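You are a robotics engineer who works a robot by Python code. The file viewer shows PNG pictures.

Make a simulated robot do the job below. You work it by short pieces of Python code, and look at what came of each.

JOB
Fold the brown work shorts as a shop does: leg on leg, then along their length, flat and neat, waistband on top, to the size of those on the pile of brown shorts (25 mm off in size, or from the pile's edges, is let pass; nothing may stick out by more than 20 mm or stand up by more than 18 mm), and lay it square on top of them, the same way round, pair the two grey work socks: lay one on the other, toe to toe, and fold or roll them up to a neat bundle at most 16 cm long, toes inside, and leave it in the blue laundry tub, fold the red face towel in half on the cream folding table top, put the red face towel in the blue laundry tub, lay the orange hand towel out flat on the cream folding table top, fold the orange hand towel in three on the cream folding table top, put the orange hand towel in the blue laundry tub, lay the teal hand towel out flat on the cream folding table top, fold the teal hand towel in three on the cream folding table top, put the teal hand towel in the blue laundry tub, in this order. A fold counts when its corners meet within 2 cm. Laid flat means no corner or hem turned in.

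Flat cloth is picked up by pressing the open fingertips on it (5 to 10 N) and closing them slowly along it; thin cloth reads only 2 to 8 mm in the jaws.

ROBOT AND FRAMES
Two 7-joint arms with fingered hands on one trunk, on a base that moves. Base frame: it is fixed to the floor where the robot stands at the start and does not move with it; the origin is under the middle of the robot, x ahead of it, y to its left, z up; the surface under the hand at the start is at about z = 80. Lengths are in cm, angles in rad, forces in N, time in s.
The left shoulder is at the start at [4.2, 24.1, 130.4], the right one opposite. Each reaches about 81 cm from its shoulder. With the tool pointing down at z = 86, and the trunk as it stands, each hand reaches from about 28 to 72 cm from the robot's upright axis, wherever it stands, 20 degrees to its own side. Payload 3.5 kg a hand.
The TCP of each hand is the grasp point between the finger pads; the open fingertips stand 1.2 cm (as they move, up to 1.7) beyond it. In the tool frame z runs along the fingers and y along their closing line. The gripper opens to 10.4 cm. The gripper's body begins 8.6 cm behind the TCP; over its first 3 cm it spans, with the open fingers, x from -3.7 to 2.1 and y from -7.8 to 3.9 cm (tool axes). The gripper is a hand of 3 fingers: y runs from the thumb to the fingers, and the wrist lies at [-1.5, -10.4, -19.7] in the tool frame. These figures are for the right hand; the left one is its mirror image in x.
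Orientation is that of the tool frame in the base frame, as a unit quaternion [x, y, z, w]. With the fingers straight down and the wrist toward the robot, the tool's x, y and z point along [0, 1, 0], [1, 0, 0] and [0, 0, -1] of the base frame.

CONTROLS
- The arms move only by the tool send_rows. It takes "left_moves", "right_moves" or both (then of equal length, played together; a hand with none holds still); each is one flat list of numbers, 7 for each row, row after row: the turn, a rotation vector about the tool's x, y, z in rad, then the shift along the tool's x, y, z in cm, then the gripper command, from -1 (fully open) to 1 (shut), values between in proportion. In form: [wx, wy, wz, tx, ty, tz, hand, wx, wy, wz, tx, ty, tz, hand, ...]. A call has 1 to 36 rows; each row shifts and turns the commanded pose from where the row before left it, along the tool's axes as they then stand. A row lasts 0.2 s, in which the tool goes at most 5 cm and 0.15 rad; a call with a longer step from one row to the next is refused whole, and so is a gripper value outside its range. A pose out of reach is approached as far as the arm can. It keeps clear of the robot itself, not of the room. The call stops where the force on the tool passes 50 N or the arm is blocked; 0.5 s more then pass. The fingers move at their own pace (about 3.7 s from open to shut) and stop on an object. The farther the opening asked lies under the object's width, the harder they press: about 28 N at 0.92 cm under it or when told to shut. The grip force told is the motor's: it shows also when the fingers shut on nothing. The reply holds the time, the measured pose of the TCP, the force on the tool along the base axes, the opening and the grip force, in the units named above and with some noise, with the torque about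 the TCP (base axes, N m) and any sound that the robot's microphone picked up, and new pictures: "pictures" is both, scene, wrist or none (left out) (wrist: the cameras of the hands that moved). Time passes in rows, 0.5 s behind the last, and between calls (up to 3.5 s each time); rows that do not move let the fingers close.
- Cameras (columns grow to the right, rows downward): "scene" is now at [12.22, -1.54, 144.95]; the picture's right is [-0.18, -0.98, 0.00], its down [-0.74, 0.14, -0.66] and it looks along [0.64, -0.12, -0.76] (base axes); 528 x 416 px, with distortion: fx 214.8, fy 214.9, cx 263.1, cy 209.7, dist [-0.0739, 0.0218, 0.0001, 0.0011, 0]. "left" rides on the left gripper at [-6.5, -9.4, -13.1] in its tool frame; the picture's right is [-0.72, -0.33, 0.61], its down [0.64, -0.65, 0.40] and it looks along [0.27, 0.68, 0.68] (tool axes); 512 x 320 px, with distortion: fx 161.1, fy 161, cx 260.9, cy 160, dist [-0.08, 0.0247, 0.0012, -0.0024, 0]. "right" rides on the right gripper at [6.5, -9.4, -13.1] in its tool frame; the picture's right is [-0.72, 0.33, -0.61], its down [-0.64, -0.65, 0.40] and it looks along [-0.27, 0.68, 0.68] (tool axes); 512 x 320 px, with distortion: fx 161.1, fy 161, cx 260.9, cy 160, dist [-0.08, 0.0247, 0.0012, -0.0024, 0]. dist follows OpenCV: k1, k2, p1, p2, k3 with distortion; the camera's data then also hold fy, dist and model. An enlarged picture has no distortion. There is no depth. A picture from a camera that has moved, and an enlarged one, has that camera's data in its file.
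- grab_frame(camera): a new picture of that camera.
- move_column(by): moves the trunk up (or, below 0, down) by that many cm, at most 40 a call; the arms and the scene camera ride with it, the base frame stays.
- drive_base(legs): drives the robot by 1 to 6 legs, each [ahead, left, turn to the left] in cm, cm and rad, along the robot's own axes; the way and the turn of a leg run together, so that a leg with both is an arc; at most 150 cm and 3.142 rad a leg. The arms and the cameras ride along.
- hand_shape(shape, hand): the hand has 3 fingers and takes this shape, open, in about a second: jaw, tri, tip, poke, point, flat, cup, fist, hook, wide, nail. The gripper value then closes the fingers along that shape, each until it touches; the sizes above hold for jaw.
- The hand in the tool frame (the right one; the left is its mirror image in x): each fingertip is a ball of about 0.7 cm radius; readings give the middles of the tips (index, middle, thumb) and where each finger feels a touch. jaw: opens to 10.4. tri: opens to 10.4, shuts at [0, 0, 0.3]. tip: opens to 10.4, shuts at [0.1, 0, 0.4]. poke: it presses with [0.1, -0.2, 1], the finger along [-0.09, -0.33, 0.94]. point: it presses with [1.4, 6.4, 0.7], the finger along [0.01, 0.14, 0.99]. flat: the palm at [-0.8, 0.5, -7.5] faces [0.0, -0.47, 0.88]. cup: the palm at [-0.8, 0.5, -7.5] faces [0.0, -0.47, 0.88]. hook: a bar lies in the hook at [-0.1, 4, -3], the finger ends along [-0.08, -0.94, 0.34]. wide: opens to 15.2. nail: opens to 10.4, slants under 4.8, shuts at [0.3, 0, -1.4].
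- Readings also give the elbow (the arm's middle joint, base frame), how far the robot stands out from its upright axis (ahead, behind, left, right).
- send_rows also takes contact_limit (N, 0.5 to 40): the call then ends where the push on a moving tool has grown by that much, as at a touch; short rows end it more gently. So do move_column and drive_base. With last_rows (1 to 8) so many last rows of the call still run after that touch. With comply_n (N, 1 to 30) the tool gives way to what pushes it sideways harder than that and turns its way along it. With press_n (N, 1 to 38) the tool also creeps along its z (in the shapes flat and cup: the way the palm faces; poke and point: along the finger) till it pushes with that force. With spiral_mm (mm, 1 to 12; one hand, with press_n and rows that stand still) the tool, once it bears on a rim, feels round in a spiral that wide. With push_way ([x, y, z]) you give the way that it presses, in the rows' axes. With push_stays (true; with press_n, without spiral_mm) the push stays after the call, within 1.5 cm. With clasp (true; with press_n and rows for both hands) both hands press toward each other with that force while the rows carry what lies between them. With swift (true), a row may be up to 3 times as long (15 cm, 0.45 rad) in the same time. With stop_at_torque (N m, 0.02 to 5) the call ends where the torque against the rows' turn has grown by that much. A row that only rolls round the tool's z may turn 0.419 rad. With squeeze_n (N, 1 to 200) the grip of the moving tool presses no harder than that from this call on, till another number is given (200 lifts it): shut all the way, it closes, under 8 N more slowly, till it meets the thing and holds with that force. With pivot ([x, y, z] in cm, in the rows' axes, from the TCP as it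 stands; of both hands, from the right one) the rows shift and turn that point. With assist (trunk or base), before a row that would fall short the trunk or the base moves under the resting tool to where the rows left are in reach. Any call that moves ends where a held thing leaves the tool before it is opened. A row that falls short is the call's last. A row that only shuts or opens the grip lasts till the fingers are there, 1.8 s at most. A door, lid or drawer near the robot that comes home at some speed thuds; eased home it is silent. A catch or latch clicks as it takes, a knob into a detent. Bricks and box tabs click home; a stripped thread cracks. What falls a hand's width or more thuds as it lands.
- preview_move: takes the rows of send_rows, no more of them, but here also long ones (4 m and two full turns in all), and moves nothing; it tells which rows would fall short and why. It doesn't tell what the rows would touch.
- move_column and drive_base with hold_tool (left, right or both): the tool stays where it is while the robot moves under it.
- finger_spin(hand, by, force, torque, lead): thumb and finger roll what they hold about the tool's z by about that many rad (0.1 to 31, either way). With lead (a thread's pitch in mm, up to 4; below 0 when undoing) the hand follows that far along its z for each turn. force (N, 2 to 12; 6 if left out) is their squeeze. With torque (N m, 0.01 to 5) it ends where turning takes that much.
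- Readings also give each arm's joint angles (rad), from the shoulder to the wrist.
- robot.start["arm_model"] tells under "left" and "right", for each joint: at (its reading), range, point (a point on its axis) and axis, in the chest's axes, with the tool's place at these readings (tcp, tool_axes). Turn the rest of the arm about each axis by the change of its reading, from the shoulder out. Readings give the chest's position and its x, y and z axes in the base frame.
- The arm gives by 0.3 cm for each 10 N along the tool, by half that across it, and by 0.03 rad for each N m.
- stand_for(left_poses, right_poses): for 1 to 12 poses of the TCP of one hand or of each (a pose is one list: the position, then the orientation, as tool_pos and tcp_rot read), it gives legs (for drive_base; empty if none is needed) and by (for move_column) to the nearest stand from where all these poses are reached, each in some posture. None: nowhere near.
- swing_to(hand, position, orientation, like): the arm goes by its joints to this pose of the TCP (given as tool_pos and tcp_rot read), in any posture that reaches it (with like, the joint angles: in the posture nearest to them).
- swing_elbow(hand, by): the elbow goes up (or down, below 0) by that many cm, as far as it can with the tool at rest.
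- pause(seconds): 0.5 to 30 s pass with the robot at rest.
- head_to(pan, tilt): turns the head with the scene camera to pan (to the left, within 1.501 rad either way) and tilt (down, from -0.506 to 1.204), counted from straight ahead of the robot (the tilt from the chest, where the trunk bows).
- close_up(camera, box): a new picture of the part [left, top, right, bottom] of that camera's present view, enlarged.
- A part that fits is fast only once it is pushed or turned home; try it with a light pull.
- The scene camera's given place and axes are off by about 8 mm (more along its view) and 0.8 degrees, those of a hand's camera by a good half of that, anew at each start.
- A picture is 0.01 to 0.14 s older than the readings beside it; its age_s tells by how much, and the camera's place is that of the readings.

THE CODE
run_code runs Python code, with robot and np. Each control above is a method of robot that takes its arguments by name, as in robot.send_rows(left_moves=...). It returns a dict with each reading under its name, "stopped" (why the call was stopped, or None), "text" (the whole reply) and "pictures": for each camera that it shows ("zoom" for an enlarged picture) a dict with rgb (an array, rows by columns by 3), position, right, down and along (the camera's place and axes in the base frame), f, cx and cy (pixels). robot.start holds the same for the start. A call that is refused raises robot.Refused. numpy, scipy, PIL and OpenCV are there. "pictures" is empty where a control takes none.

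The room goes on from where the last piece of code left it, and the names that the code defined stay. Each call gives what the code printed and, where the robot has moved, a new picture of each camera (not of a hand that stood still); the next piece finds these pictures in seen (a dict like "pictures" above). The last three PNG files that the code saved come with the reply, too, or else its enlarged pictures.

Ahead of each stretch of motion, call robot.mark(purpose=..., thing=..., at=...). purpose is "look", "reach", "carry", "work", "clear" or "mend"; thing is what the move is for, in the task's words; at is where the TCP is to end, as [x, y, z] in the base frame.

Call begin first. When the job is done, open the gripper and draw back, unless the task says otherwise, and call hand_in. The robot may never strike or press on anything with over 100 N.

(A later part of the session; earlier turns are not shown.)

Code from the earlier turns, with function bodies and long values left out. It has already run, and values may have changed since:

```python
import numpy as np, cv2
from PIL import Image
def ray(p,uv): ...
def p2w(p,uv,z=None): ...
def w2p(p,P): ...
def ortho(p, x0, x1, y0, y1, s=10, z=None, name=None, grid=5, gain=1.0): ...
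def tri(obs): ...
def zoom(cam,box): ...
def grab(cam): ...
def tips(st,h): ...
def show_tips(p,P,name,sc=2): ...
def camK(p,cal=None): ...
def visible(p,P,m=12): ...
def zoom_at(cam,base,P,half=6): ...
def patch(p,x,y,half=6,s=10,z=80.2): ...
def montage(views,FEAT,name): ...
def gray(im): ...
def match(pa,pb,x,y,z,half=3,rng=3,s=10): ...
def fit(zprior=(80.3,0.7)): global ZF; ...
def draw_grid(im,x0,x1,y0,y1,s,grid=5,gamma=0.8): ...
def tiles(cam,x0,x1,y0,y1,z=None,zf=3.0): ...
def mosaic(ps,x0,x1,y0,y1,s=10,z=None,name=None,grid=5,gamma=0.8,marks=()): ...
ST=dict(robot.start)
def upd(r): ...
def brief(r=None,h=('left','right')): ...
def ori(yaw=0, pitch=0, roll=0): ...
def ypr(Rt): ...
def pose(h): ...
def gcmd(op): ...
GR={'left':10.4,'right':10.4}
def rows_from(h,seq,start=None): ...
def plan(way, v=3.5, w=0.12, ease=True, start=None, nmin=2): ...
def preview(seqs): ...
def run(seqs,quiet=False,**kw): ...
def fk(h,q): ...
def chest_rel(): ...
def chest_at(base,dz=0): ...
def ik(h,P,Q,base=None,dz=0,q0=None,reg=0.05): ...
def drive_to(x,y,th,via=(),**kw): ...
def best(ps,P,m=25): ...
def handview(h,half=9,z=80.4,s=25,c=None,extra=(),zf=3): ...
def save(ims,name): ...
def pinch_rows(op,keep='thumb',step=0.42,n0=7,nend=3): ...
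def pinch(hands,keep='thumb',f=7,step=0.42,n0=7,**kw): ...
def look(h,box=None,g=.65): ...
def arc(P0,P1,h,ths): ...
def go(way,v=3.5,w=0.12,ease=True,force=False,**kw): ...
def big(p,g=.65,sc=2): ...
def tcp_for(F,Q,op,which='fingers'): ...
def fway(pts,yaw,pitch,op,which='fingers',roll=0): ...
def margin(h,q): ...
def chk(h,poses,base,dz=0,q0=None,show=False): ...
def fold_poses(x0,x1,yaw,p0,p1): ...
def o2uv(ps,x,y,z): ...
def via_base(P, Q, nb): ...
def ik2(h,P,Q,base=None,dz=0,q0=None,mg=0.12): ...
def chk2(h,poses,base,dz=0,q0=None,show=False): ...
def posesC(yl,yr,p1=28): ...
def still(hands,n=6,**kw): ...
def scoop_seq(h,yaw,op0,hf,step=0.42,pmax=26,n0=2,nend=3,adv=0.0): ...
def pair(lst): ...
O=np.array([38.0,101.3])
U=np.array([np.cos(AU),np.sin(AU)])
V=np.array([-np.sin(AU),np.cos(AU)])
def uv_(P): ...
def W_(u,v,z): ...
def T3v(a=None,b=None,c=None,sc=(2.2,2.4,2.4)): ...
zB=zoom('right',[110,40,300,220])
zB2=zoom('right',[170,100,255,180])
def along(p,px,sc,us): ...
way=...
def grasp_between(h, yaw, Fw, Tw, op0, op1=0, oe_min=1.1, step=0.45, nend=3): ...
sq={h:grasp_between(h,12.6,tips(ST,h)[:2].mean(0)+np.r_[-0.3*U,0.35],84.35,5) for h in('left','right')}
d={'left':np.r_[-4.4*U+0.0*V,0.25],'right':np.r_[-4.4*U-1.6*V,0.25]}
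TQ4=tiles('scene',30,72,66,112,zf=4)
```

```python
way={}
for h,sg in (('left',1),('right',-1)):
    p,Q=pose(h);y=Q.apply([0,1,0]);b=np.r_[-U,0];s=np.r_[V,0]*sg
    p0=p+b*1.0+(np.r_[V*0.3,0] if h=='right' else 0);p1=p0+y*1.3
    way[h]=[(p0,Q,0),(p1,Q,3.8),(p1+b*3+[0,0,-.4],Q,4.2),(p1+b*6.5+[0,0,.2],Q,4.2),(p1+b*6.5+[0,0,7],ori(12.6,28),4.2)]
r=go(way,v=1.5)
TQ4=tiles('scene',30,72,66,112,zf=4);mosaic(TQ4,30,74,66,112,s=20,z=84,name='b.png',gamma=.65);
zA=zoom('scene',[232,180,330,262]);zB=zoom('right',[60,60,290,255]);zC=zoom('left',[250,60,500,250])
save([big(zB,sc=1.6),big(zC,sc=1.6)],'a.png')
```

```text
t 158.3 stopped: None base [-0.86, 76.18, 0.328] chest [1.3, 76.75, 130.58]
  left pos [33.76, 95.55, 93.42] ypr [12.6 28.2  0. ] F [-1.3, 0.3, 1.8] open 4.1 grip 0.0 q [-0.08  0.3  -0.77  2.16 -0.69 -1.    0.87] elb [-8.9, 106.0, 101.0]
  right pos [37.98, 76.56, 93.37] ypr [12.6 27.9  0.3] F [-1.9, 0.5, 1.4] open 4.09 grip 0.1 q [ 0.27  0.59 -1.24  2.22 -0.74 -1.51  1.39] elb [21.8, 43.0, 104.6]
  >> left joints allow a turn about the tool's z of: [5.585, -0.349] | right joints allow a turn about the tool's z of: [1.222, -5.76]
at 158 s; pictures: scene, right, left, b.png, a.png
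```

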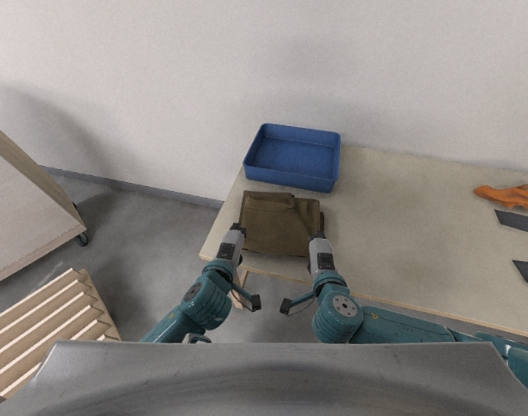

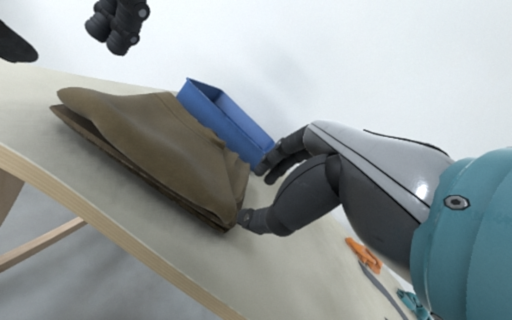

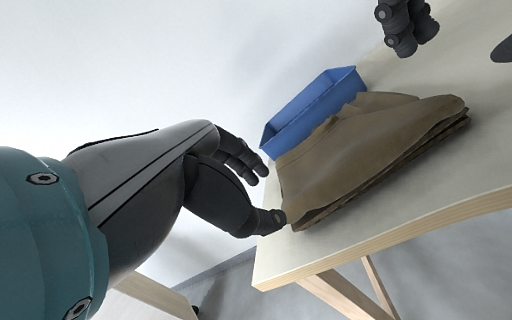

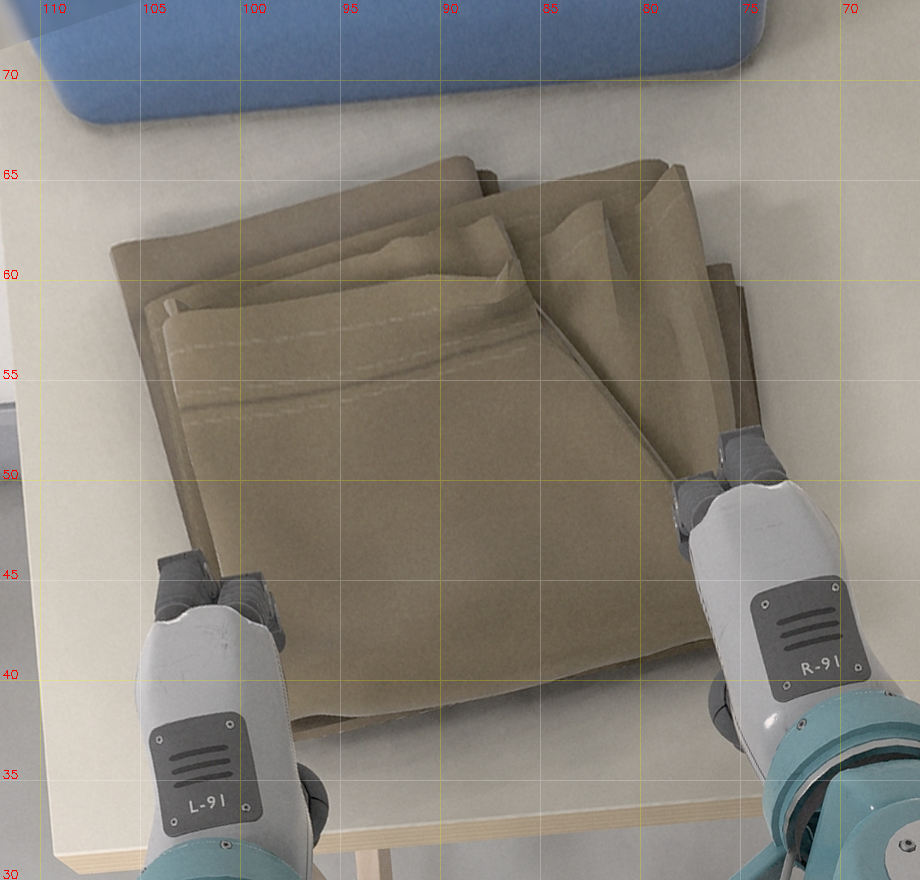

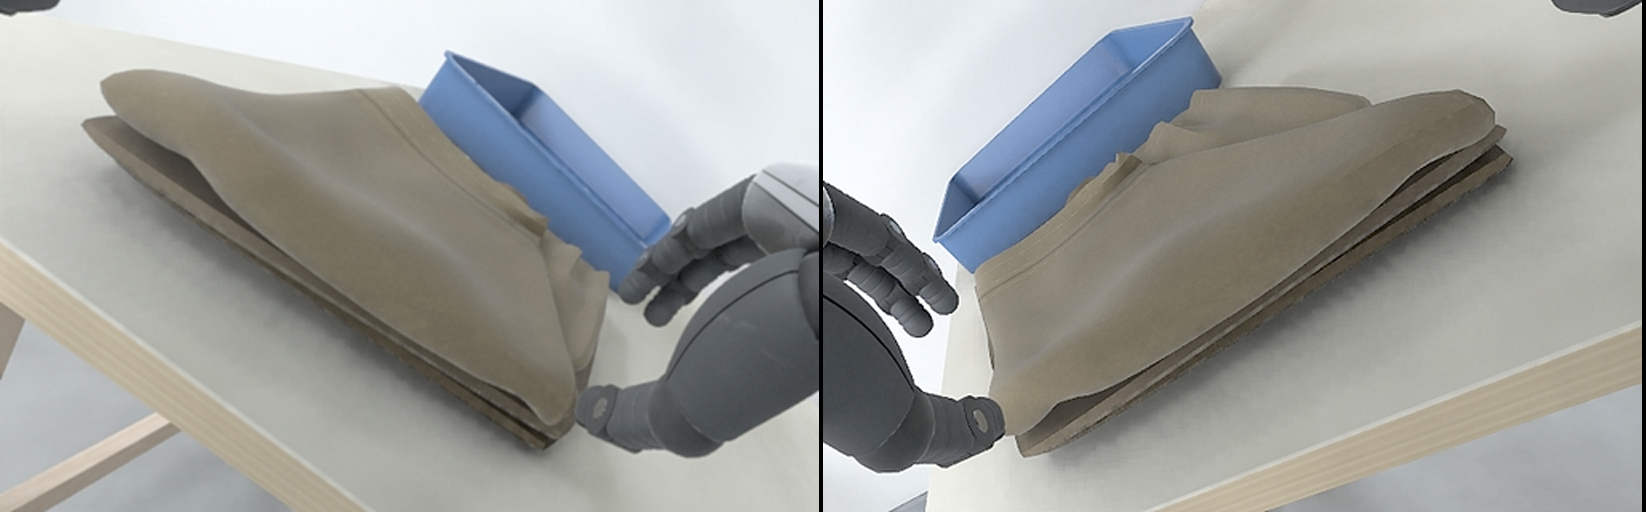

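```python
robot.mark(purpose='work',thing='brown work shorts (smooth flat)',at=list(W_(12,-5,89)))
for h in('left','right'):
    upd(robot.hand_shape(shape='flat',hand=h));GR[h]=10.4
brief()
for h in('left','right'):
    print(h,ST[h+'_fingertips'],[uv_(t).round(2).tolist() for t in tips(ST,h)])
g=grab('scene');save([big(zoom('scene',[195,195,355,325]),sc=2,g=.6)],'a.png')
```

```text
t 160.1 stopped: None base [-0.86, 76.18, 0.328] chest [1.31, 76.75, 130.58]
  left pos [33.78, 95.55, 93.42] ypr [12.8 28.3  0. ] F [-1.3, 0.0, 1.9] open 9.6 grip 0.0 q [-0.08  0.3  -0.77  2.16 -0.69 -1.    0.87] elb [-8.9, 106.0, 101.0]
  right pos [37.98, 76.57, 93.36] ypr [12.4 28.   0.4] F [-1.8, 0.4, 1.2] open 9.6 grip 0.1 q [ 0.27  0.59 -1.24  2.22 -0.74 -1.51  1.39] elb [21.8, 43.0, 104.6]
left [[-1.08, 9.63, -2.44], [1.17, 10.6, -1.95], [-4.06, 5.64, -4.73]] [[1.96, -5.75, 100.13], [3.04, -3.49, 100.16], [-2.63, -8.75, 100.25]]
right [[1.08, 9.3, -2.03], [-1.05, 9.9, -1.27], [4.56, 5.33, -4.63]] [[1.84, -23.08, 99.53], [2.73, -25.21, 99.13], [-2.89, -19.61, 99.98]]
at 160 s; pictures: scene, right, left, a.png
```

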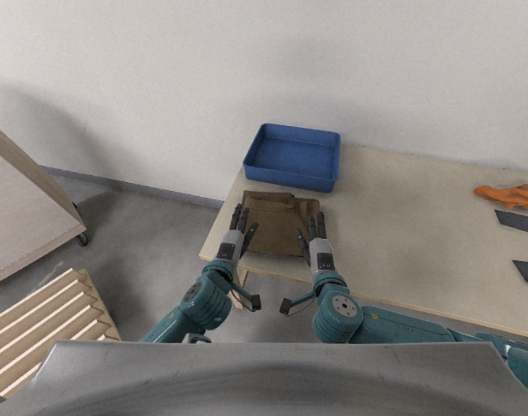

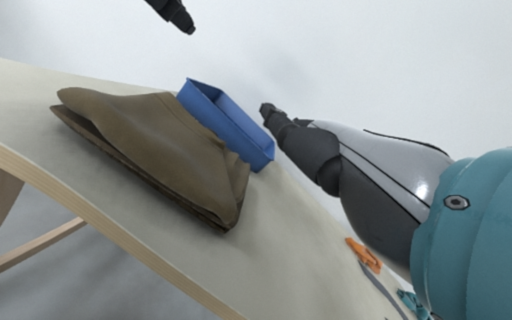

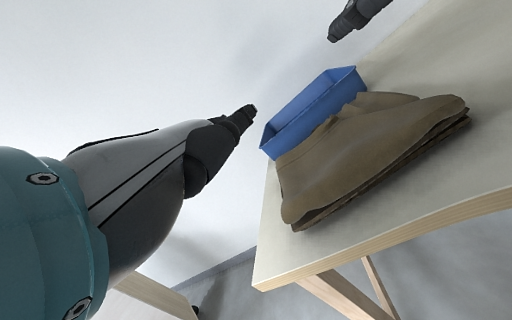

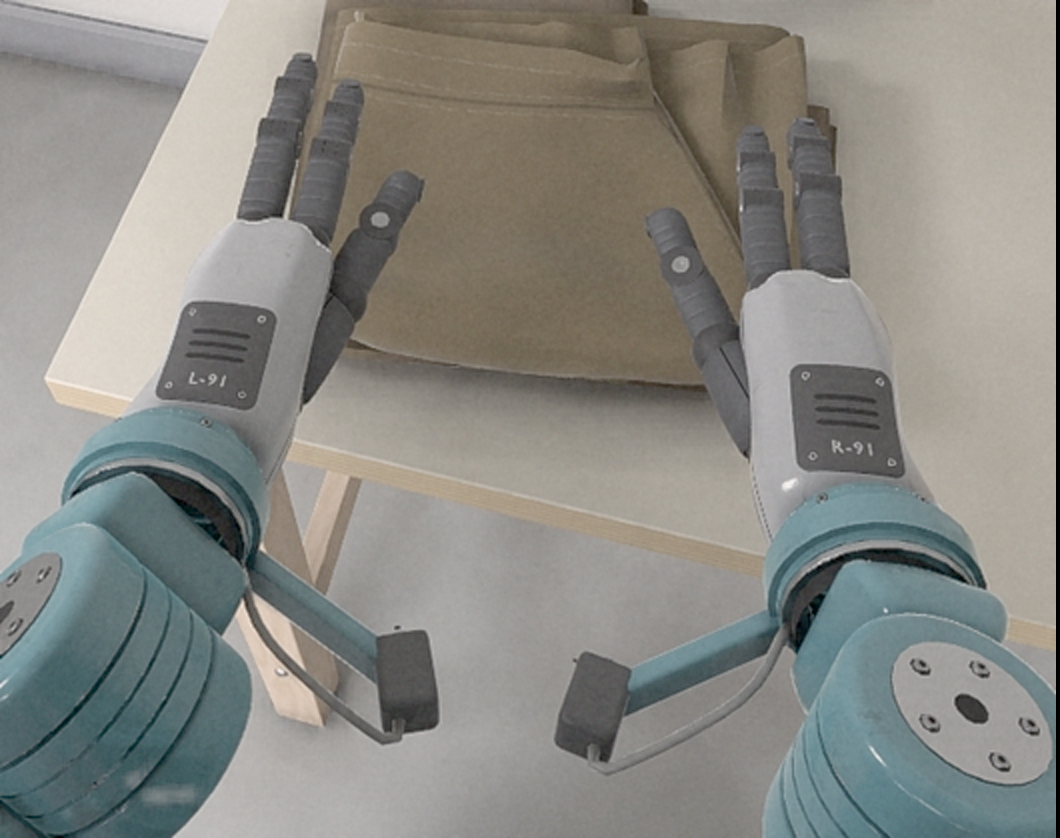

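```python
def flat_pose(h,u,v,z,yaw,pitch,roll=0):
    # the middle of index and middle tips goes to (u,v,z)
    Q=ori(12.6+yaw,pitch,roll);return (W_(u,v,z)-Q.apply([0,10.1,-2.2]),Q,10.4)
def press_move(d,f,n0=6,n=8,nend=0):
    args={}
    for h,vec in d.items():
        t=pose(h)[1].inv().apply(np.array(vec,float))/max(n,1);g=gcmd(GR[h])
        args[h+'_moves']=[0,0,0,0,0,0,g]*n0+[0,0,0,float(t[0]),float(t[1]),float(t[2]),g]*n+[0,0,0,0,0,0,g]*nend
    r=upd(robot.send_rows(**args,press_n=f));brief(h=list(d));return r
way={'left':[flat_pose('left',9,-4.7,92,0,24),flat_pose('left',13.5,-4.9,87.5,0,20),flat_pose('left',13.5,-4.9,85.3,0,20)],
     'right':[flat_pose('right',9,-20,92,14,24),flat_pose('right',14,-18,87.5,22,20),flat_pose('right',14,-18,85.3,22,20)]}
r=go(way,v=2.4)
for h in('left','right'): print(h,[uv_(t).round(2).tolist() for t in tips(ST,h)])
r=press_move({h:np.r_[4*U,0] for h in('left','right')},3.5)
for h in('left','right'): print(h,[uv_(t).round(2).tolist() for t in tips(ST,h)])
TQ4=tiles('scene',30,72,66,112,zf=4);mosaic(TQ4,30,74,66,112,s=20,z=84,name='b.png',gamma=.65);
```

```text
t 162.6 stopped: None base [-0.86, 76.18, 0.328] chest [1.3, 76.75, 130.55]
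  left pos [43.69, 97.6, 79.77] ypr [12.9 19.9 -0. ] F [-0.7, 0.0, 2.9] open 9.6 grip 0.1 q [ 0.22  0.12 -0.71  1.4  -0.58 -0.69  0.98] elb [1.3, 104.0, 101.0]
  right pos [48.42, 81.75, 79.86] ypr [34.5 19.9 -0.2] F [-0.8, 0.8, 1.2] open 0.0 grip 0.0 q [ 0.54  0.53 -1.27  1.5  -0.42 -0.69  1.41] elb [27.9, 46.9, 106.5]
  >> left joints allow a turn about the tool's z of: [1.571, -0.349] | right joints allow a turn about the tool's z of: [1.92, -5.585]
left [[12.97, -5.89, 85.34], [14.07, -3.66, 85.2], [8.39, -8.95, 86.07]]
right [[13.08, -17.31, 85.01], [14.91, -18.9, 85.42], [7.78, -16.17, 86.21]]
t 165.9 stopped: None base [-0.86, 76.18, 0.328] chest [1.23, 76.73, 130.55]
  left pos [47.43, 98.43, 79.39] ypr [13.  20.4 -0.1] F [-2.6, -0.2, 3.4] open 0.0 grip 0.1 q [ 0.33  0.06 -0.69  1.22 -0.59 -0.62  1.  ] elb [4.9, 103.3, 101.9]
  right pos [52.22, 82.57, 79.2] ypr [34.6 20.2 -0.3] F [-2.6, 0.3, 2.9] open 9.6 grip 0.1 q [ 0.6   0.46 -1.25  1.33 -0.39 -0.58  1.4 ] elb [29.1, 49.2, 106.7]
  >> left joints allow a turn about the tool's z of: [1.92, -0.175] | right joints allow a turn about the tool's z of: [2.269, -1.92]
left [[16.7, -5.97, 85.08], [17.85, -3.7, 84.79], [12.17, -8.95, 85.73]]
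right [[17.01, -17.22, 84.95], [18.78, -18.93, 84.9], [11.63, -16.2, 85.57]]
at 166 s; pictures: scene, right, left, b.png
```

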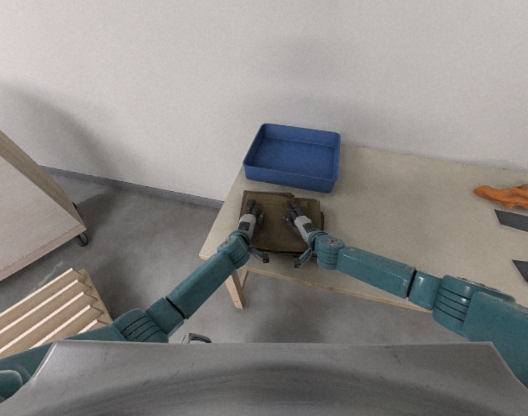

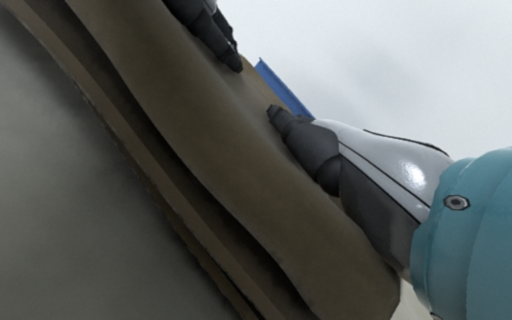

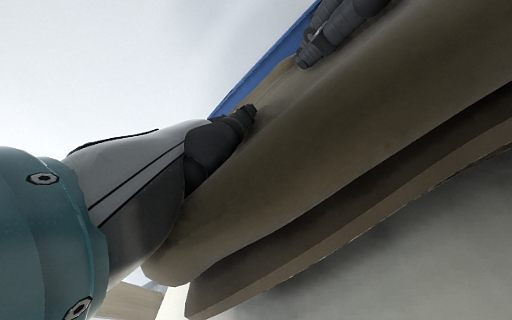

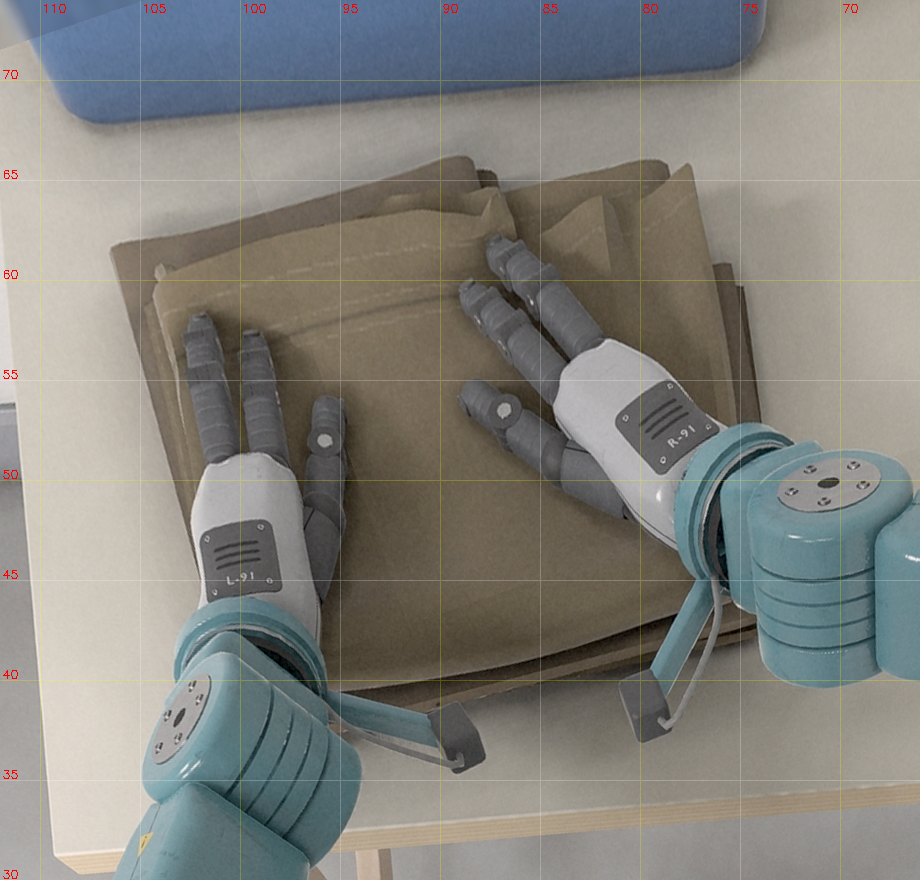

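```python
def tipmid(h): 
    p,Q=pose(h);return uv_(p+Q.apply([0,10.1,-2.2]))
a=tipmid('left');b=tipmid('right');print(a,b)
way={'left':[flat_pose('left',a[0]+2.5,a[1]+.2,a[2],0,14),flat_pose('left',a[0]+6.7,a[1]+.5,a[2],0,14)],
     'right':[flat_pose('right',b[0]+2.3,b[1]+.2,b[2],22,14),flat_pose('right',b[0]+6.2,b[1]+.5,b[2],22,14)]}
r=go(way,v=0.6,w=.04,press_n=3.5)
for h in('left','right'): print(h,[uv_(t).round(2).tolist() for t in tips(ST,h)])
def pile_view(ps,z=84.5,s=22,name='b.png',u0=-5,u1=33,v0=-35,v1=4):
    H=int((u1-u0)*s);W=int((v1-v0)*s);UU,VV_=np.meshgrid(u1-(np.arange(H)+.5)/s,v1-(np.arange(W)+.5)/s,indexing='ij')
    G=np.c_[O+UU.ravel()[:,None]*U+VV_.ravel()[:,None]*V,np.full(UU.size,z)];im=np.zeros((H,W,3),np.uint8)
    for p in ps:
        uv=w2p(p,G).astype(np.float32).reshape(H,W,2);h,w=p['rgb'].shape[:2]
        ok=(uv[...,0]>1)&(uv[...,0]<w-2)&(uv[...,1]>1)&(uv[...,1]<h-2);t=cv2.remap(np.ascontiguousarray(p['rgb']),uv[...,0],uv[...,1],cv2.INTER_CUBIC);im[ok]=t[ok]
    im=draw_grid(im,u0,u1,v0,v1,s,5,.6);cv2.rectangle(im,(int((v1+0.9)*s),int((u1-25.4)*s)),(int((v1+30.7)*s),int((u1+0.85)*s)),(0,255,0),1)
    if name: Image.fromarray(im).save(name)
    return im
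TQ4=tiles('scene',30,72,66,112,zf=4);pile_view(TQ4);
```

```text
[17.28 -4.8  84.97] [ 17.87 -18.11  84.75]
t 169.3 stopped: None base [-0.85, 76.18, 0.328] chest [1.19, 76.72, 130.55]
  left pos [53.17, 100.25, 79.72] ypr [12.2 14.7  0.3] F [-3.7, -0.8, 5.6] open 0.0 grip 0.1 q [ 0.59 -0.02 -0.7   0.88 -0.34 -0.57  0.85] elb [12.3, 103.3, 105.5]
  right pos [57.69, 84.09, 79.79] ypr [34.5 14.9 -0.1] F [-2.0, 0.2, 6.1] open 0.0 grip 0.2 q [ 0.81  0.36 -1.34  1.07 -0.03 -0.48  1.21] elb [32.8, 53.5, 109.4]
  >> left joints allow a turn about the tool's z of: [0.524, -0.524] | right joints allow a turn about the tool's z of: [1.396, -1.047]
left [[23.34, -5.59, 84.58], [24.34, -3.28, 84.39], [18.86, -8.32, 85.6]]
right [[23.07, -16.66, 84.56], [24.9, -18.43, 84.41], [17.85, -15.72, 85.81]]
at 169 s; pictures: scene, right, left, b.png
```

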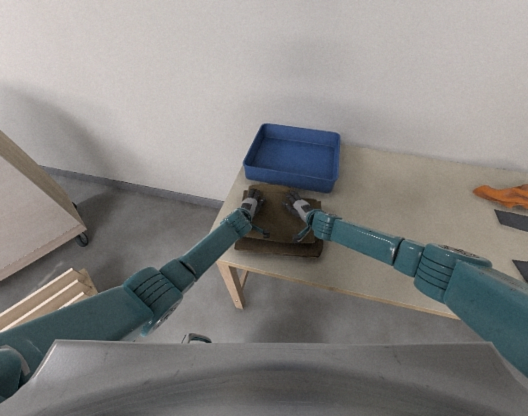

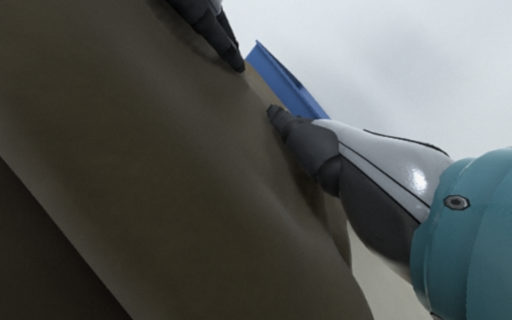

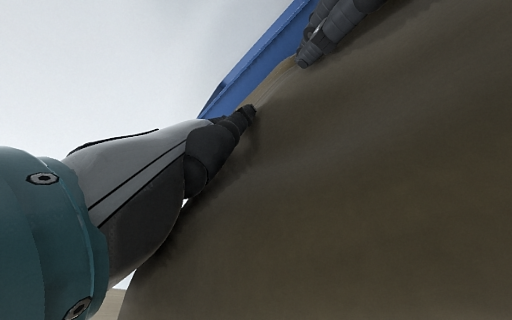

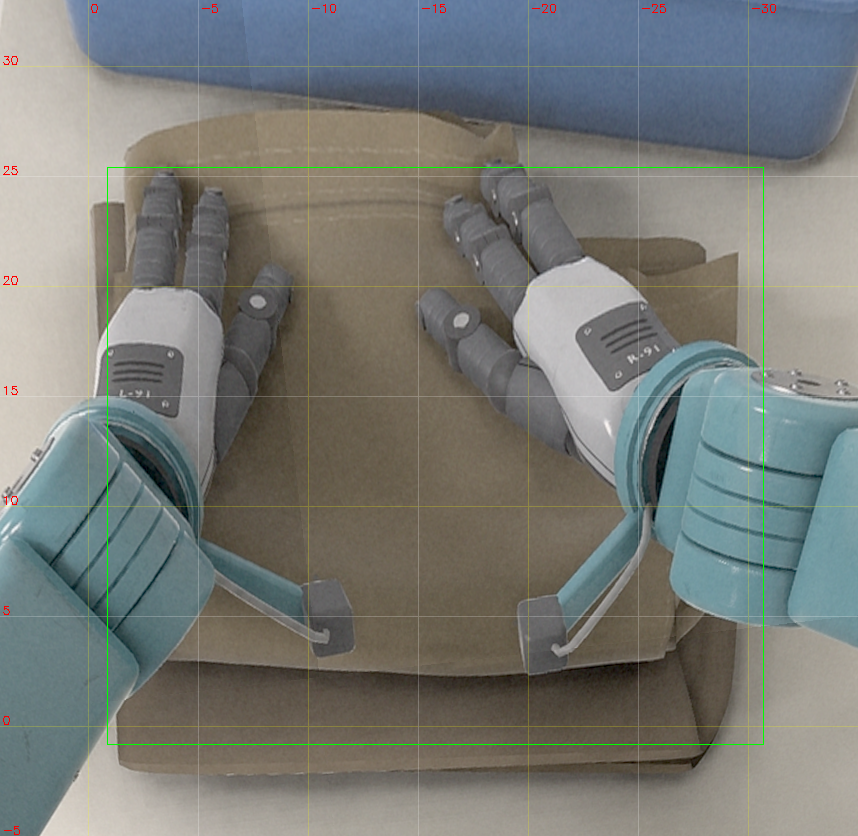

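```python
robot.mark(purpose='mend',thing='brown work shorts (crease)',at=list(W_(4,-23.3,85)))
way={'left':[(pose('left')[0]+[0,0,4],None,10.4),(W_(3.9,-4.6,90.5),ori(12.6,13),10.4)],
     'right':[(pose('right')[0]+[0,0,4],None,10.4),(W_(3.9,-23.6,90.5),ori(12.6,13),10.4)]}
r=go(way,v=2.8)
TQ4=tiles('scene',30,72,66,112,zf=4);pile_view(TQ4);
zA=zoom('scene',[232,180,330,262]);zB=zoom('right',[20,60,290,300]);zC=zoom('left',[250,60,512,300])
save([big(zB,sc=1.6),big(zC,sc=1.6)],'a.png')
for h in('left','right'):
    upd(robot.hand_shape(shape='jaw',hand=h));GR[h]=10.4
brief()
```

```text
t 171.7 stopped: None base [-0.86, 76.18, 0.328] chest [1.31, 76.74, 130.59]
  left pos [43.07, 97.73, 90.48] ypr [12.7 11.9 -0. ] F [-0.6, -0.2, 0.2] open 0.0 grip 0.1 q [ 0.38  0.24 -0.78  1.79 -0.17 -1.2   0.76] elb [4.2, 108.5, 102.7]
  right pos [47.1, 79.1, 90.44] ypr [12.9 11.8 -0.1] F [-0.3, 0.5, 0.5] open 0.0 grip 0.2 q [ 0.71  0.58 -1.29  1.93 -0.06 -1.4   1.42] elb [31.6, 46.7, 109.7]
  >> left joints allow a turn about the tool's z of: [3.84, -0.698] | right joints allow a turn about the tool's z of: [1.396, -1.396]
t 173.4 stopped: None base [-0.86, 76.18, 0.328] chest [1.31, 76.75, 130.59]
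  left pos [43.09, 97.74, 90.47] ypr [12.7 11.9 -0. ] F [-0.5, 0.0, 0.7] open 9.87 grip 0.0 q [ 0.38  0.24 -0.78  1.79 -0.17 -1.2   0.76] elb [4.2, 108.6, 102.8]
  right pos [47.13, 79.14, 90.42] ypr [13.  11.7 -0.2] F [-0.7, 0.5, 0.3] open 9.78 grip 0.1 q [ 0.72  0.58 -1.29  1.93 -0.06 -1.4   1.42] elb [31.6, 46.7, 109.7]
at 174 s; pictures: scene, right, left, b.png, a.png
```

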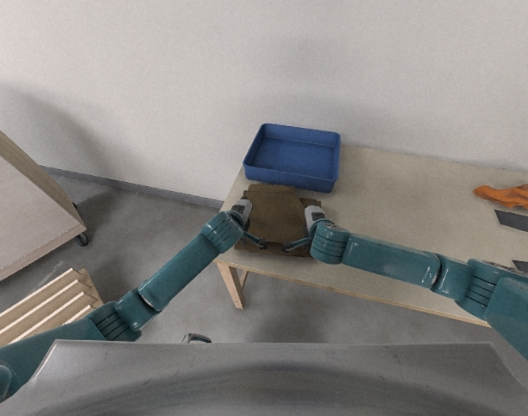

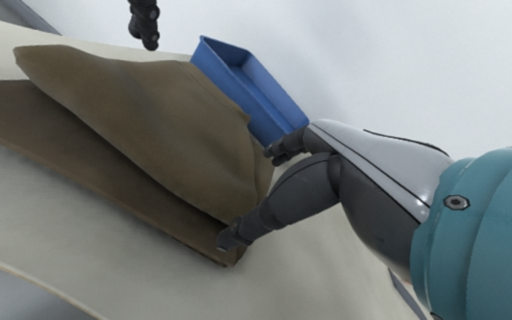

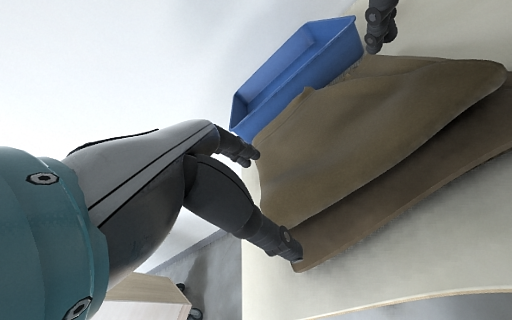

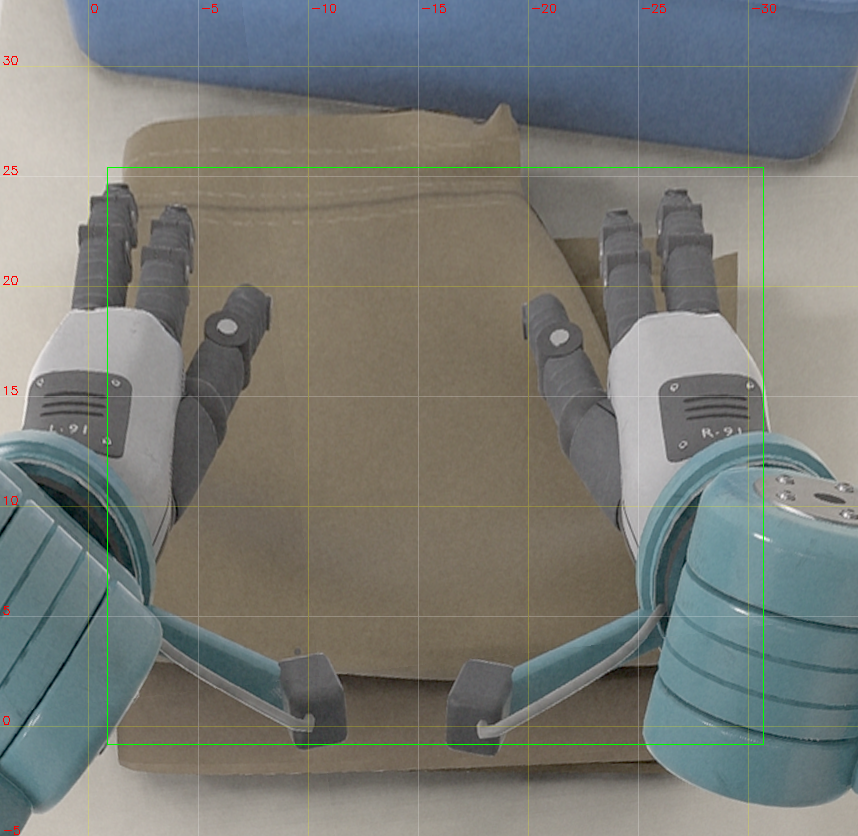

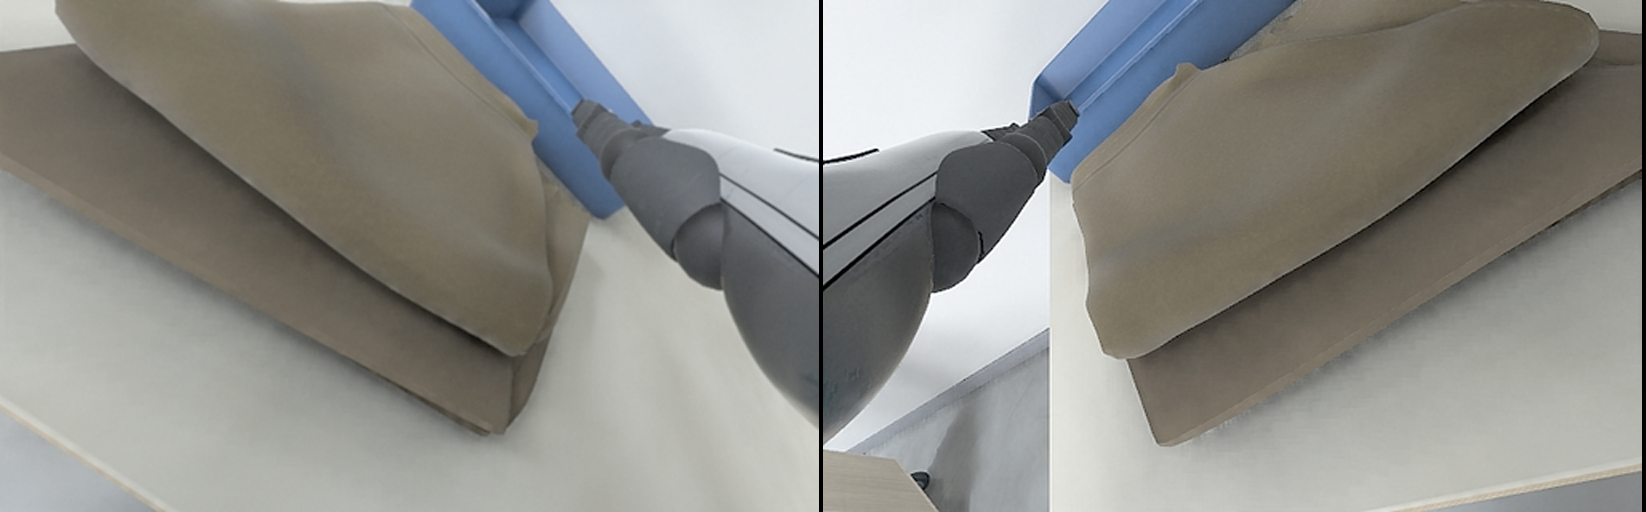

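```python
way={'left':[(W_(3.4,-4.6,88.5),ori(12.6,13),5.6),(W_(3.4,-4.6,85.2),ori(12.6,13),5)],'right':[(W_(3.4,-23.6,88.5),ori(12.6,13),5.6),(W_(3.4,-23.6,85.1),ori(12.6,13),5)]}
r=go(way,v=1.5,quiet=True)
sq={h:grasp_between(h,12.6,tips(ST,h)[:2].mean(0)+np.r_[-0.3*U,0.35],84.3,5) for h in('left','right')}
r=run(sq,squeeze_n=7)
d={'left':np.r_[-3.4*U+0.2*V,0.25],'right':np.r_[-3.4*U-0.4*V,0.25]}
r=go({h:[(pose(h)[0]+d[h],ori(12.6,42),0)] for h in d},v=0.8)
TQ4=tiles('scene',30,72,66,112,zf=4);pile_view(TQ4);
```

```text
t 180.6 stopped: None base [-0.86, 76.18, 0.328] chest [1.24, 76.73, 130.63]
  left pos [43.98, 97.95, 85.42] ypr [12.6 37.5  0. ] F [-2.8, -1.2, 5.2] open 2.15 grip 7.1 q [ 0.14  0.18 -0.74  1.52 -1.08 -0.61  1.39] elb [-1.6, 104.9, 100.7]
  right pos [48.06, 79.32, 85.44] ypr [12.7 36.4 -0.2] F [-3.4, 0.7, 3.1] open 1.71 grip 7.0 q [ 0.55  0.5  -1.45  1.64 -0.78 -1.29  1.82] elb [27.5, 47.7, 106.0]
  >> left joints allow a turn about the tool's z of: [2.094, -0.524] | right joints allow a turn about the tool's z of: [2.094, -2.094]
t 182.4 stopped: None base [-0.86, 76.18, 0.328] chest [1.33, 76.75, 130.62]
  left pos [40.72, 97.4, 85.57] ypr [12.6 42.  -0.1] F [0.4, -1.4, 3.2] open 2.01 grip 7.1 q [ 0.04  0.22 -0.77  1.58 -1.32 -0.64  1.59] elb [-4.8, 105.1, 100.6]
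  right pos [44.98, 78.23, 85.55] ypr [12.6 41.9  0.2] F [-1.8, 1.8, 1.4] open 1.27 grip 6.9 q [ 0.47  0.51 -1.49  1.66 -0.96 -1.37  1.89] elb [25.5, 46.8, 105.1]
  >> left joints allow a turn about the tool's z of: [2.269, -0.524] | right joints allow a turn about the tool's z of: [1.92, -2.269]
at 182 s; pictures: scene, right, left, b.png
```

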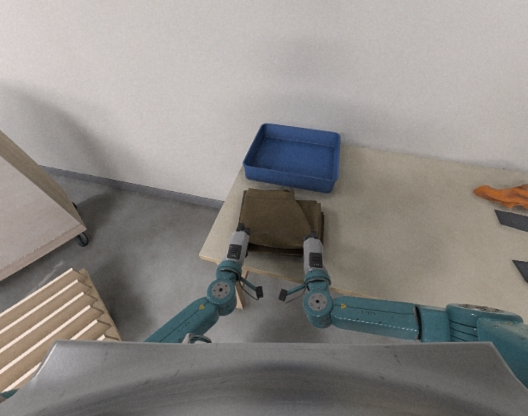

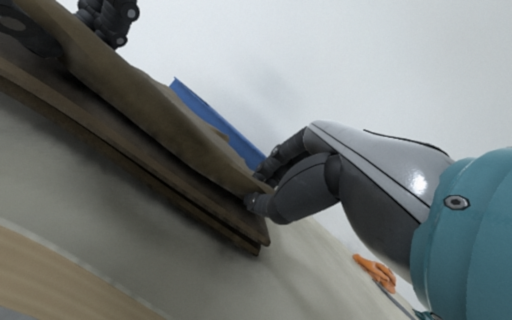

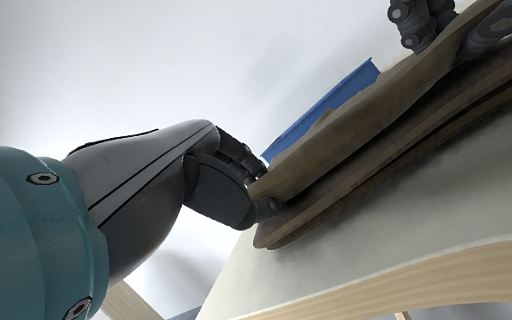

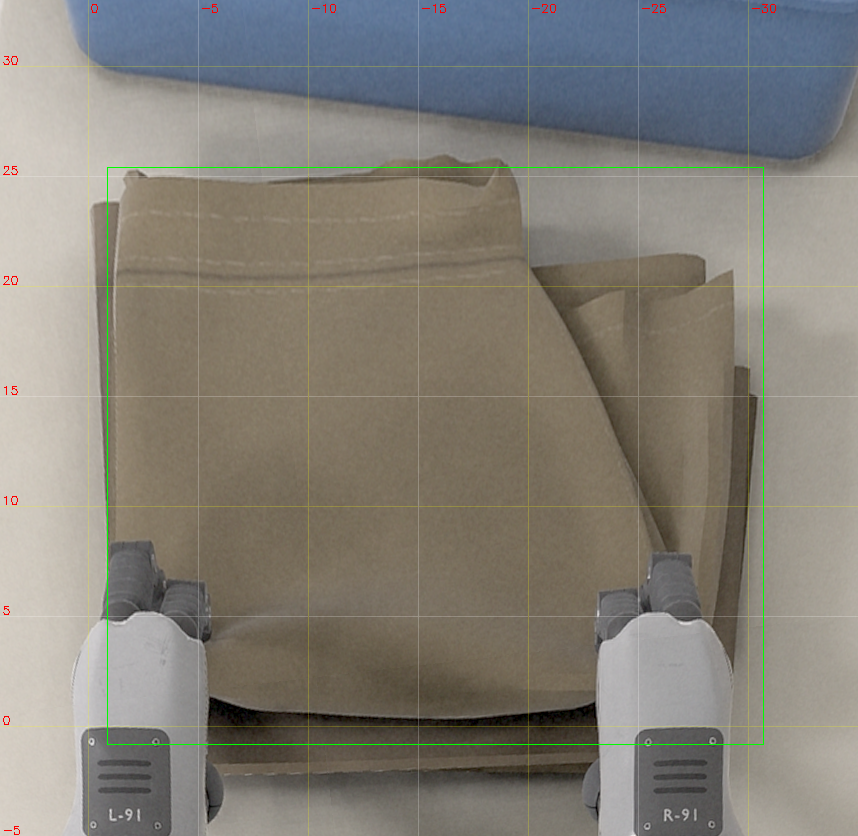

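```python
robot.mark(purpose='clear',thing='brown work shorts',at=list(W_(-5,-4.6,93)))
way={}
for h,sg in (('left',1),('right',-1)):
    p,Q=pose(h);y=Q.apply([0,1,0]);b=np.r_[-U,0];p1=p+y*1.1
    way[h]=[(p1,Q,3.8),(p1+b*3+[0,0,-.4],Q,4.2),(p1+b*6+[0,0,.2],Q,4.2),(p1+b*6+[0,0,6.5],ori(12.6,28),4.2)]
r=go(way,v=1.6)
TQ4=tiles('scene',30,72,66,112,zf=4);pile_view(TQ4);
zA=zoom('scene',[232,180,330,262]);zB=zoom('right',[40,60,290,255]);zC=zoom('left',[250,60,500,250])
save([big(zB,sc=2.4)],'a.png');save([big(zC,sc=2.4)],'c.png')
```

```text
t 186.8 stopped: None base [-0.86, 76.18, 0.328] chest [1.31, 76.75, 130.62]
  left pos [35.57, 96.24, 92.77] ypr [12.6 28.1 -0.2] F [-0.8, -0.2, 1.9] open 4.17 grip 0.1 q [-0.01  0.31 -0.78  2.1  -0.64 -1.    0.9 ] elb [-7.0, 107.1, 101.1]
  right pos [39.82, 77.04, 92.83] ypr [12.6 28.2  0. ] F [-1.7, 0.4, 0.4] open 4.2 grip 0.0 q [ 0.48  0.62 -1.42  2.17 -0.63 -1.58  1.53] elb [26.4, 43.9, 106.7]
  >> left joints allow a turn about the tool's z of: [5.411, -0.524] | right joints allow a turn about the tool's z of: [1.396, -2.269]
at 187 s; pictures: scene, right, left, b.png, a.png, c.png
```

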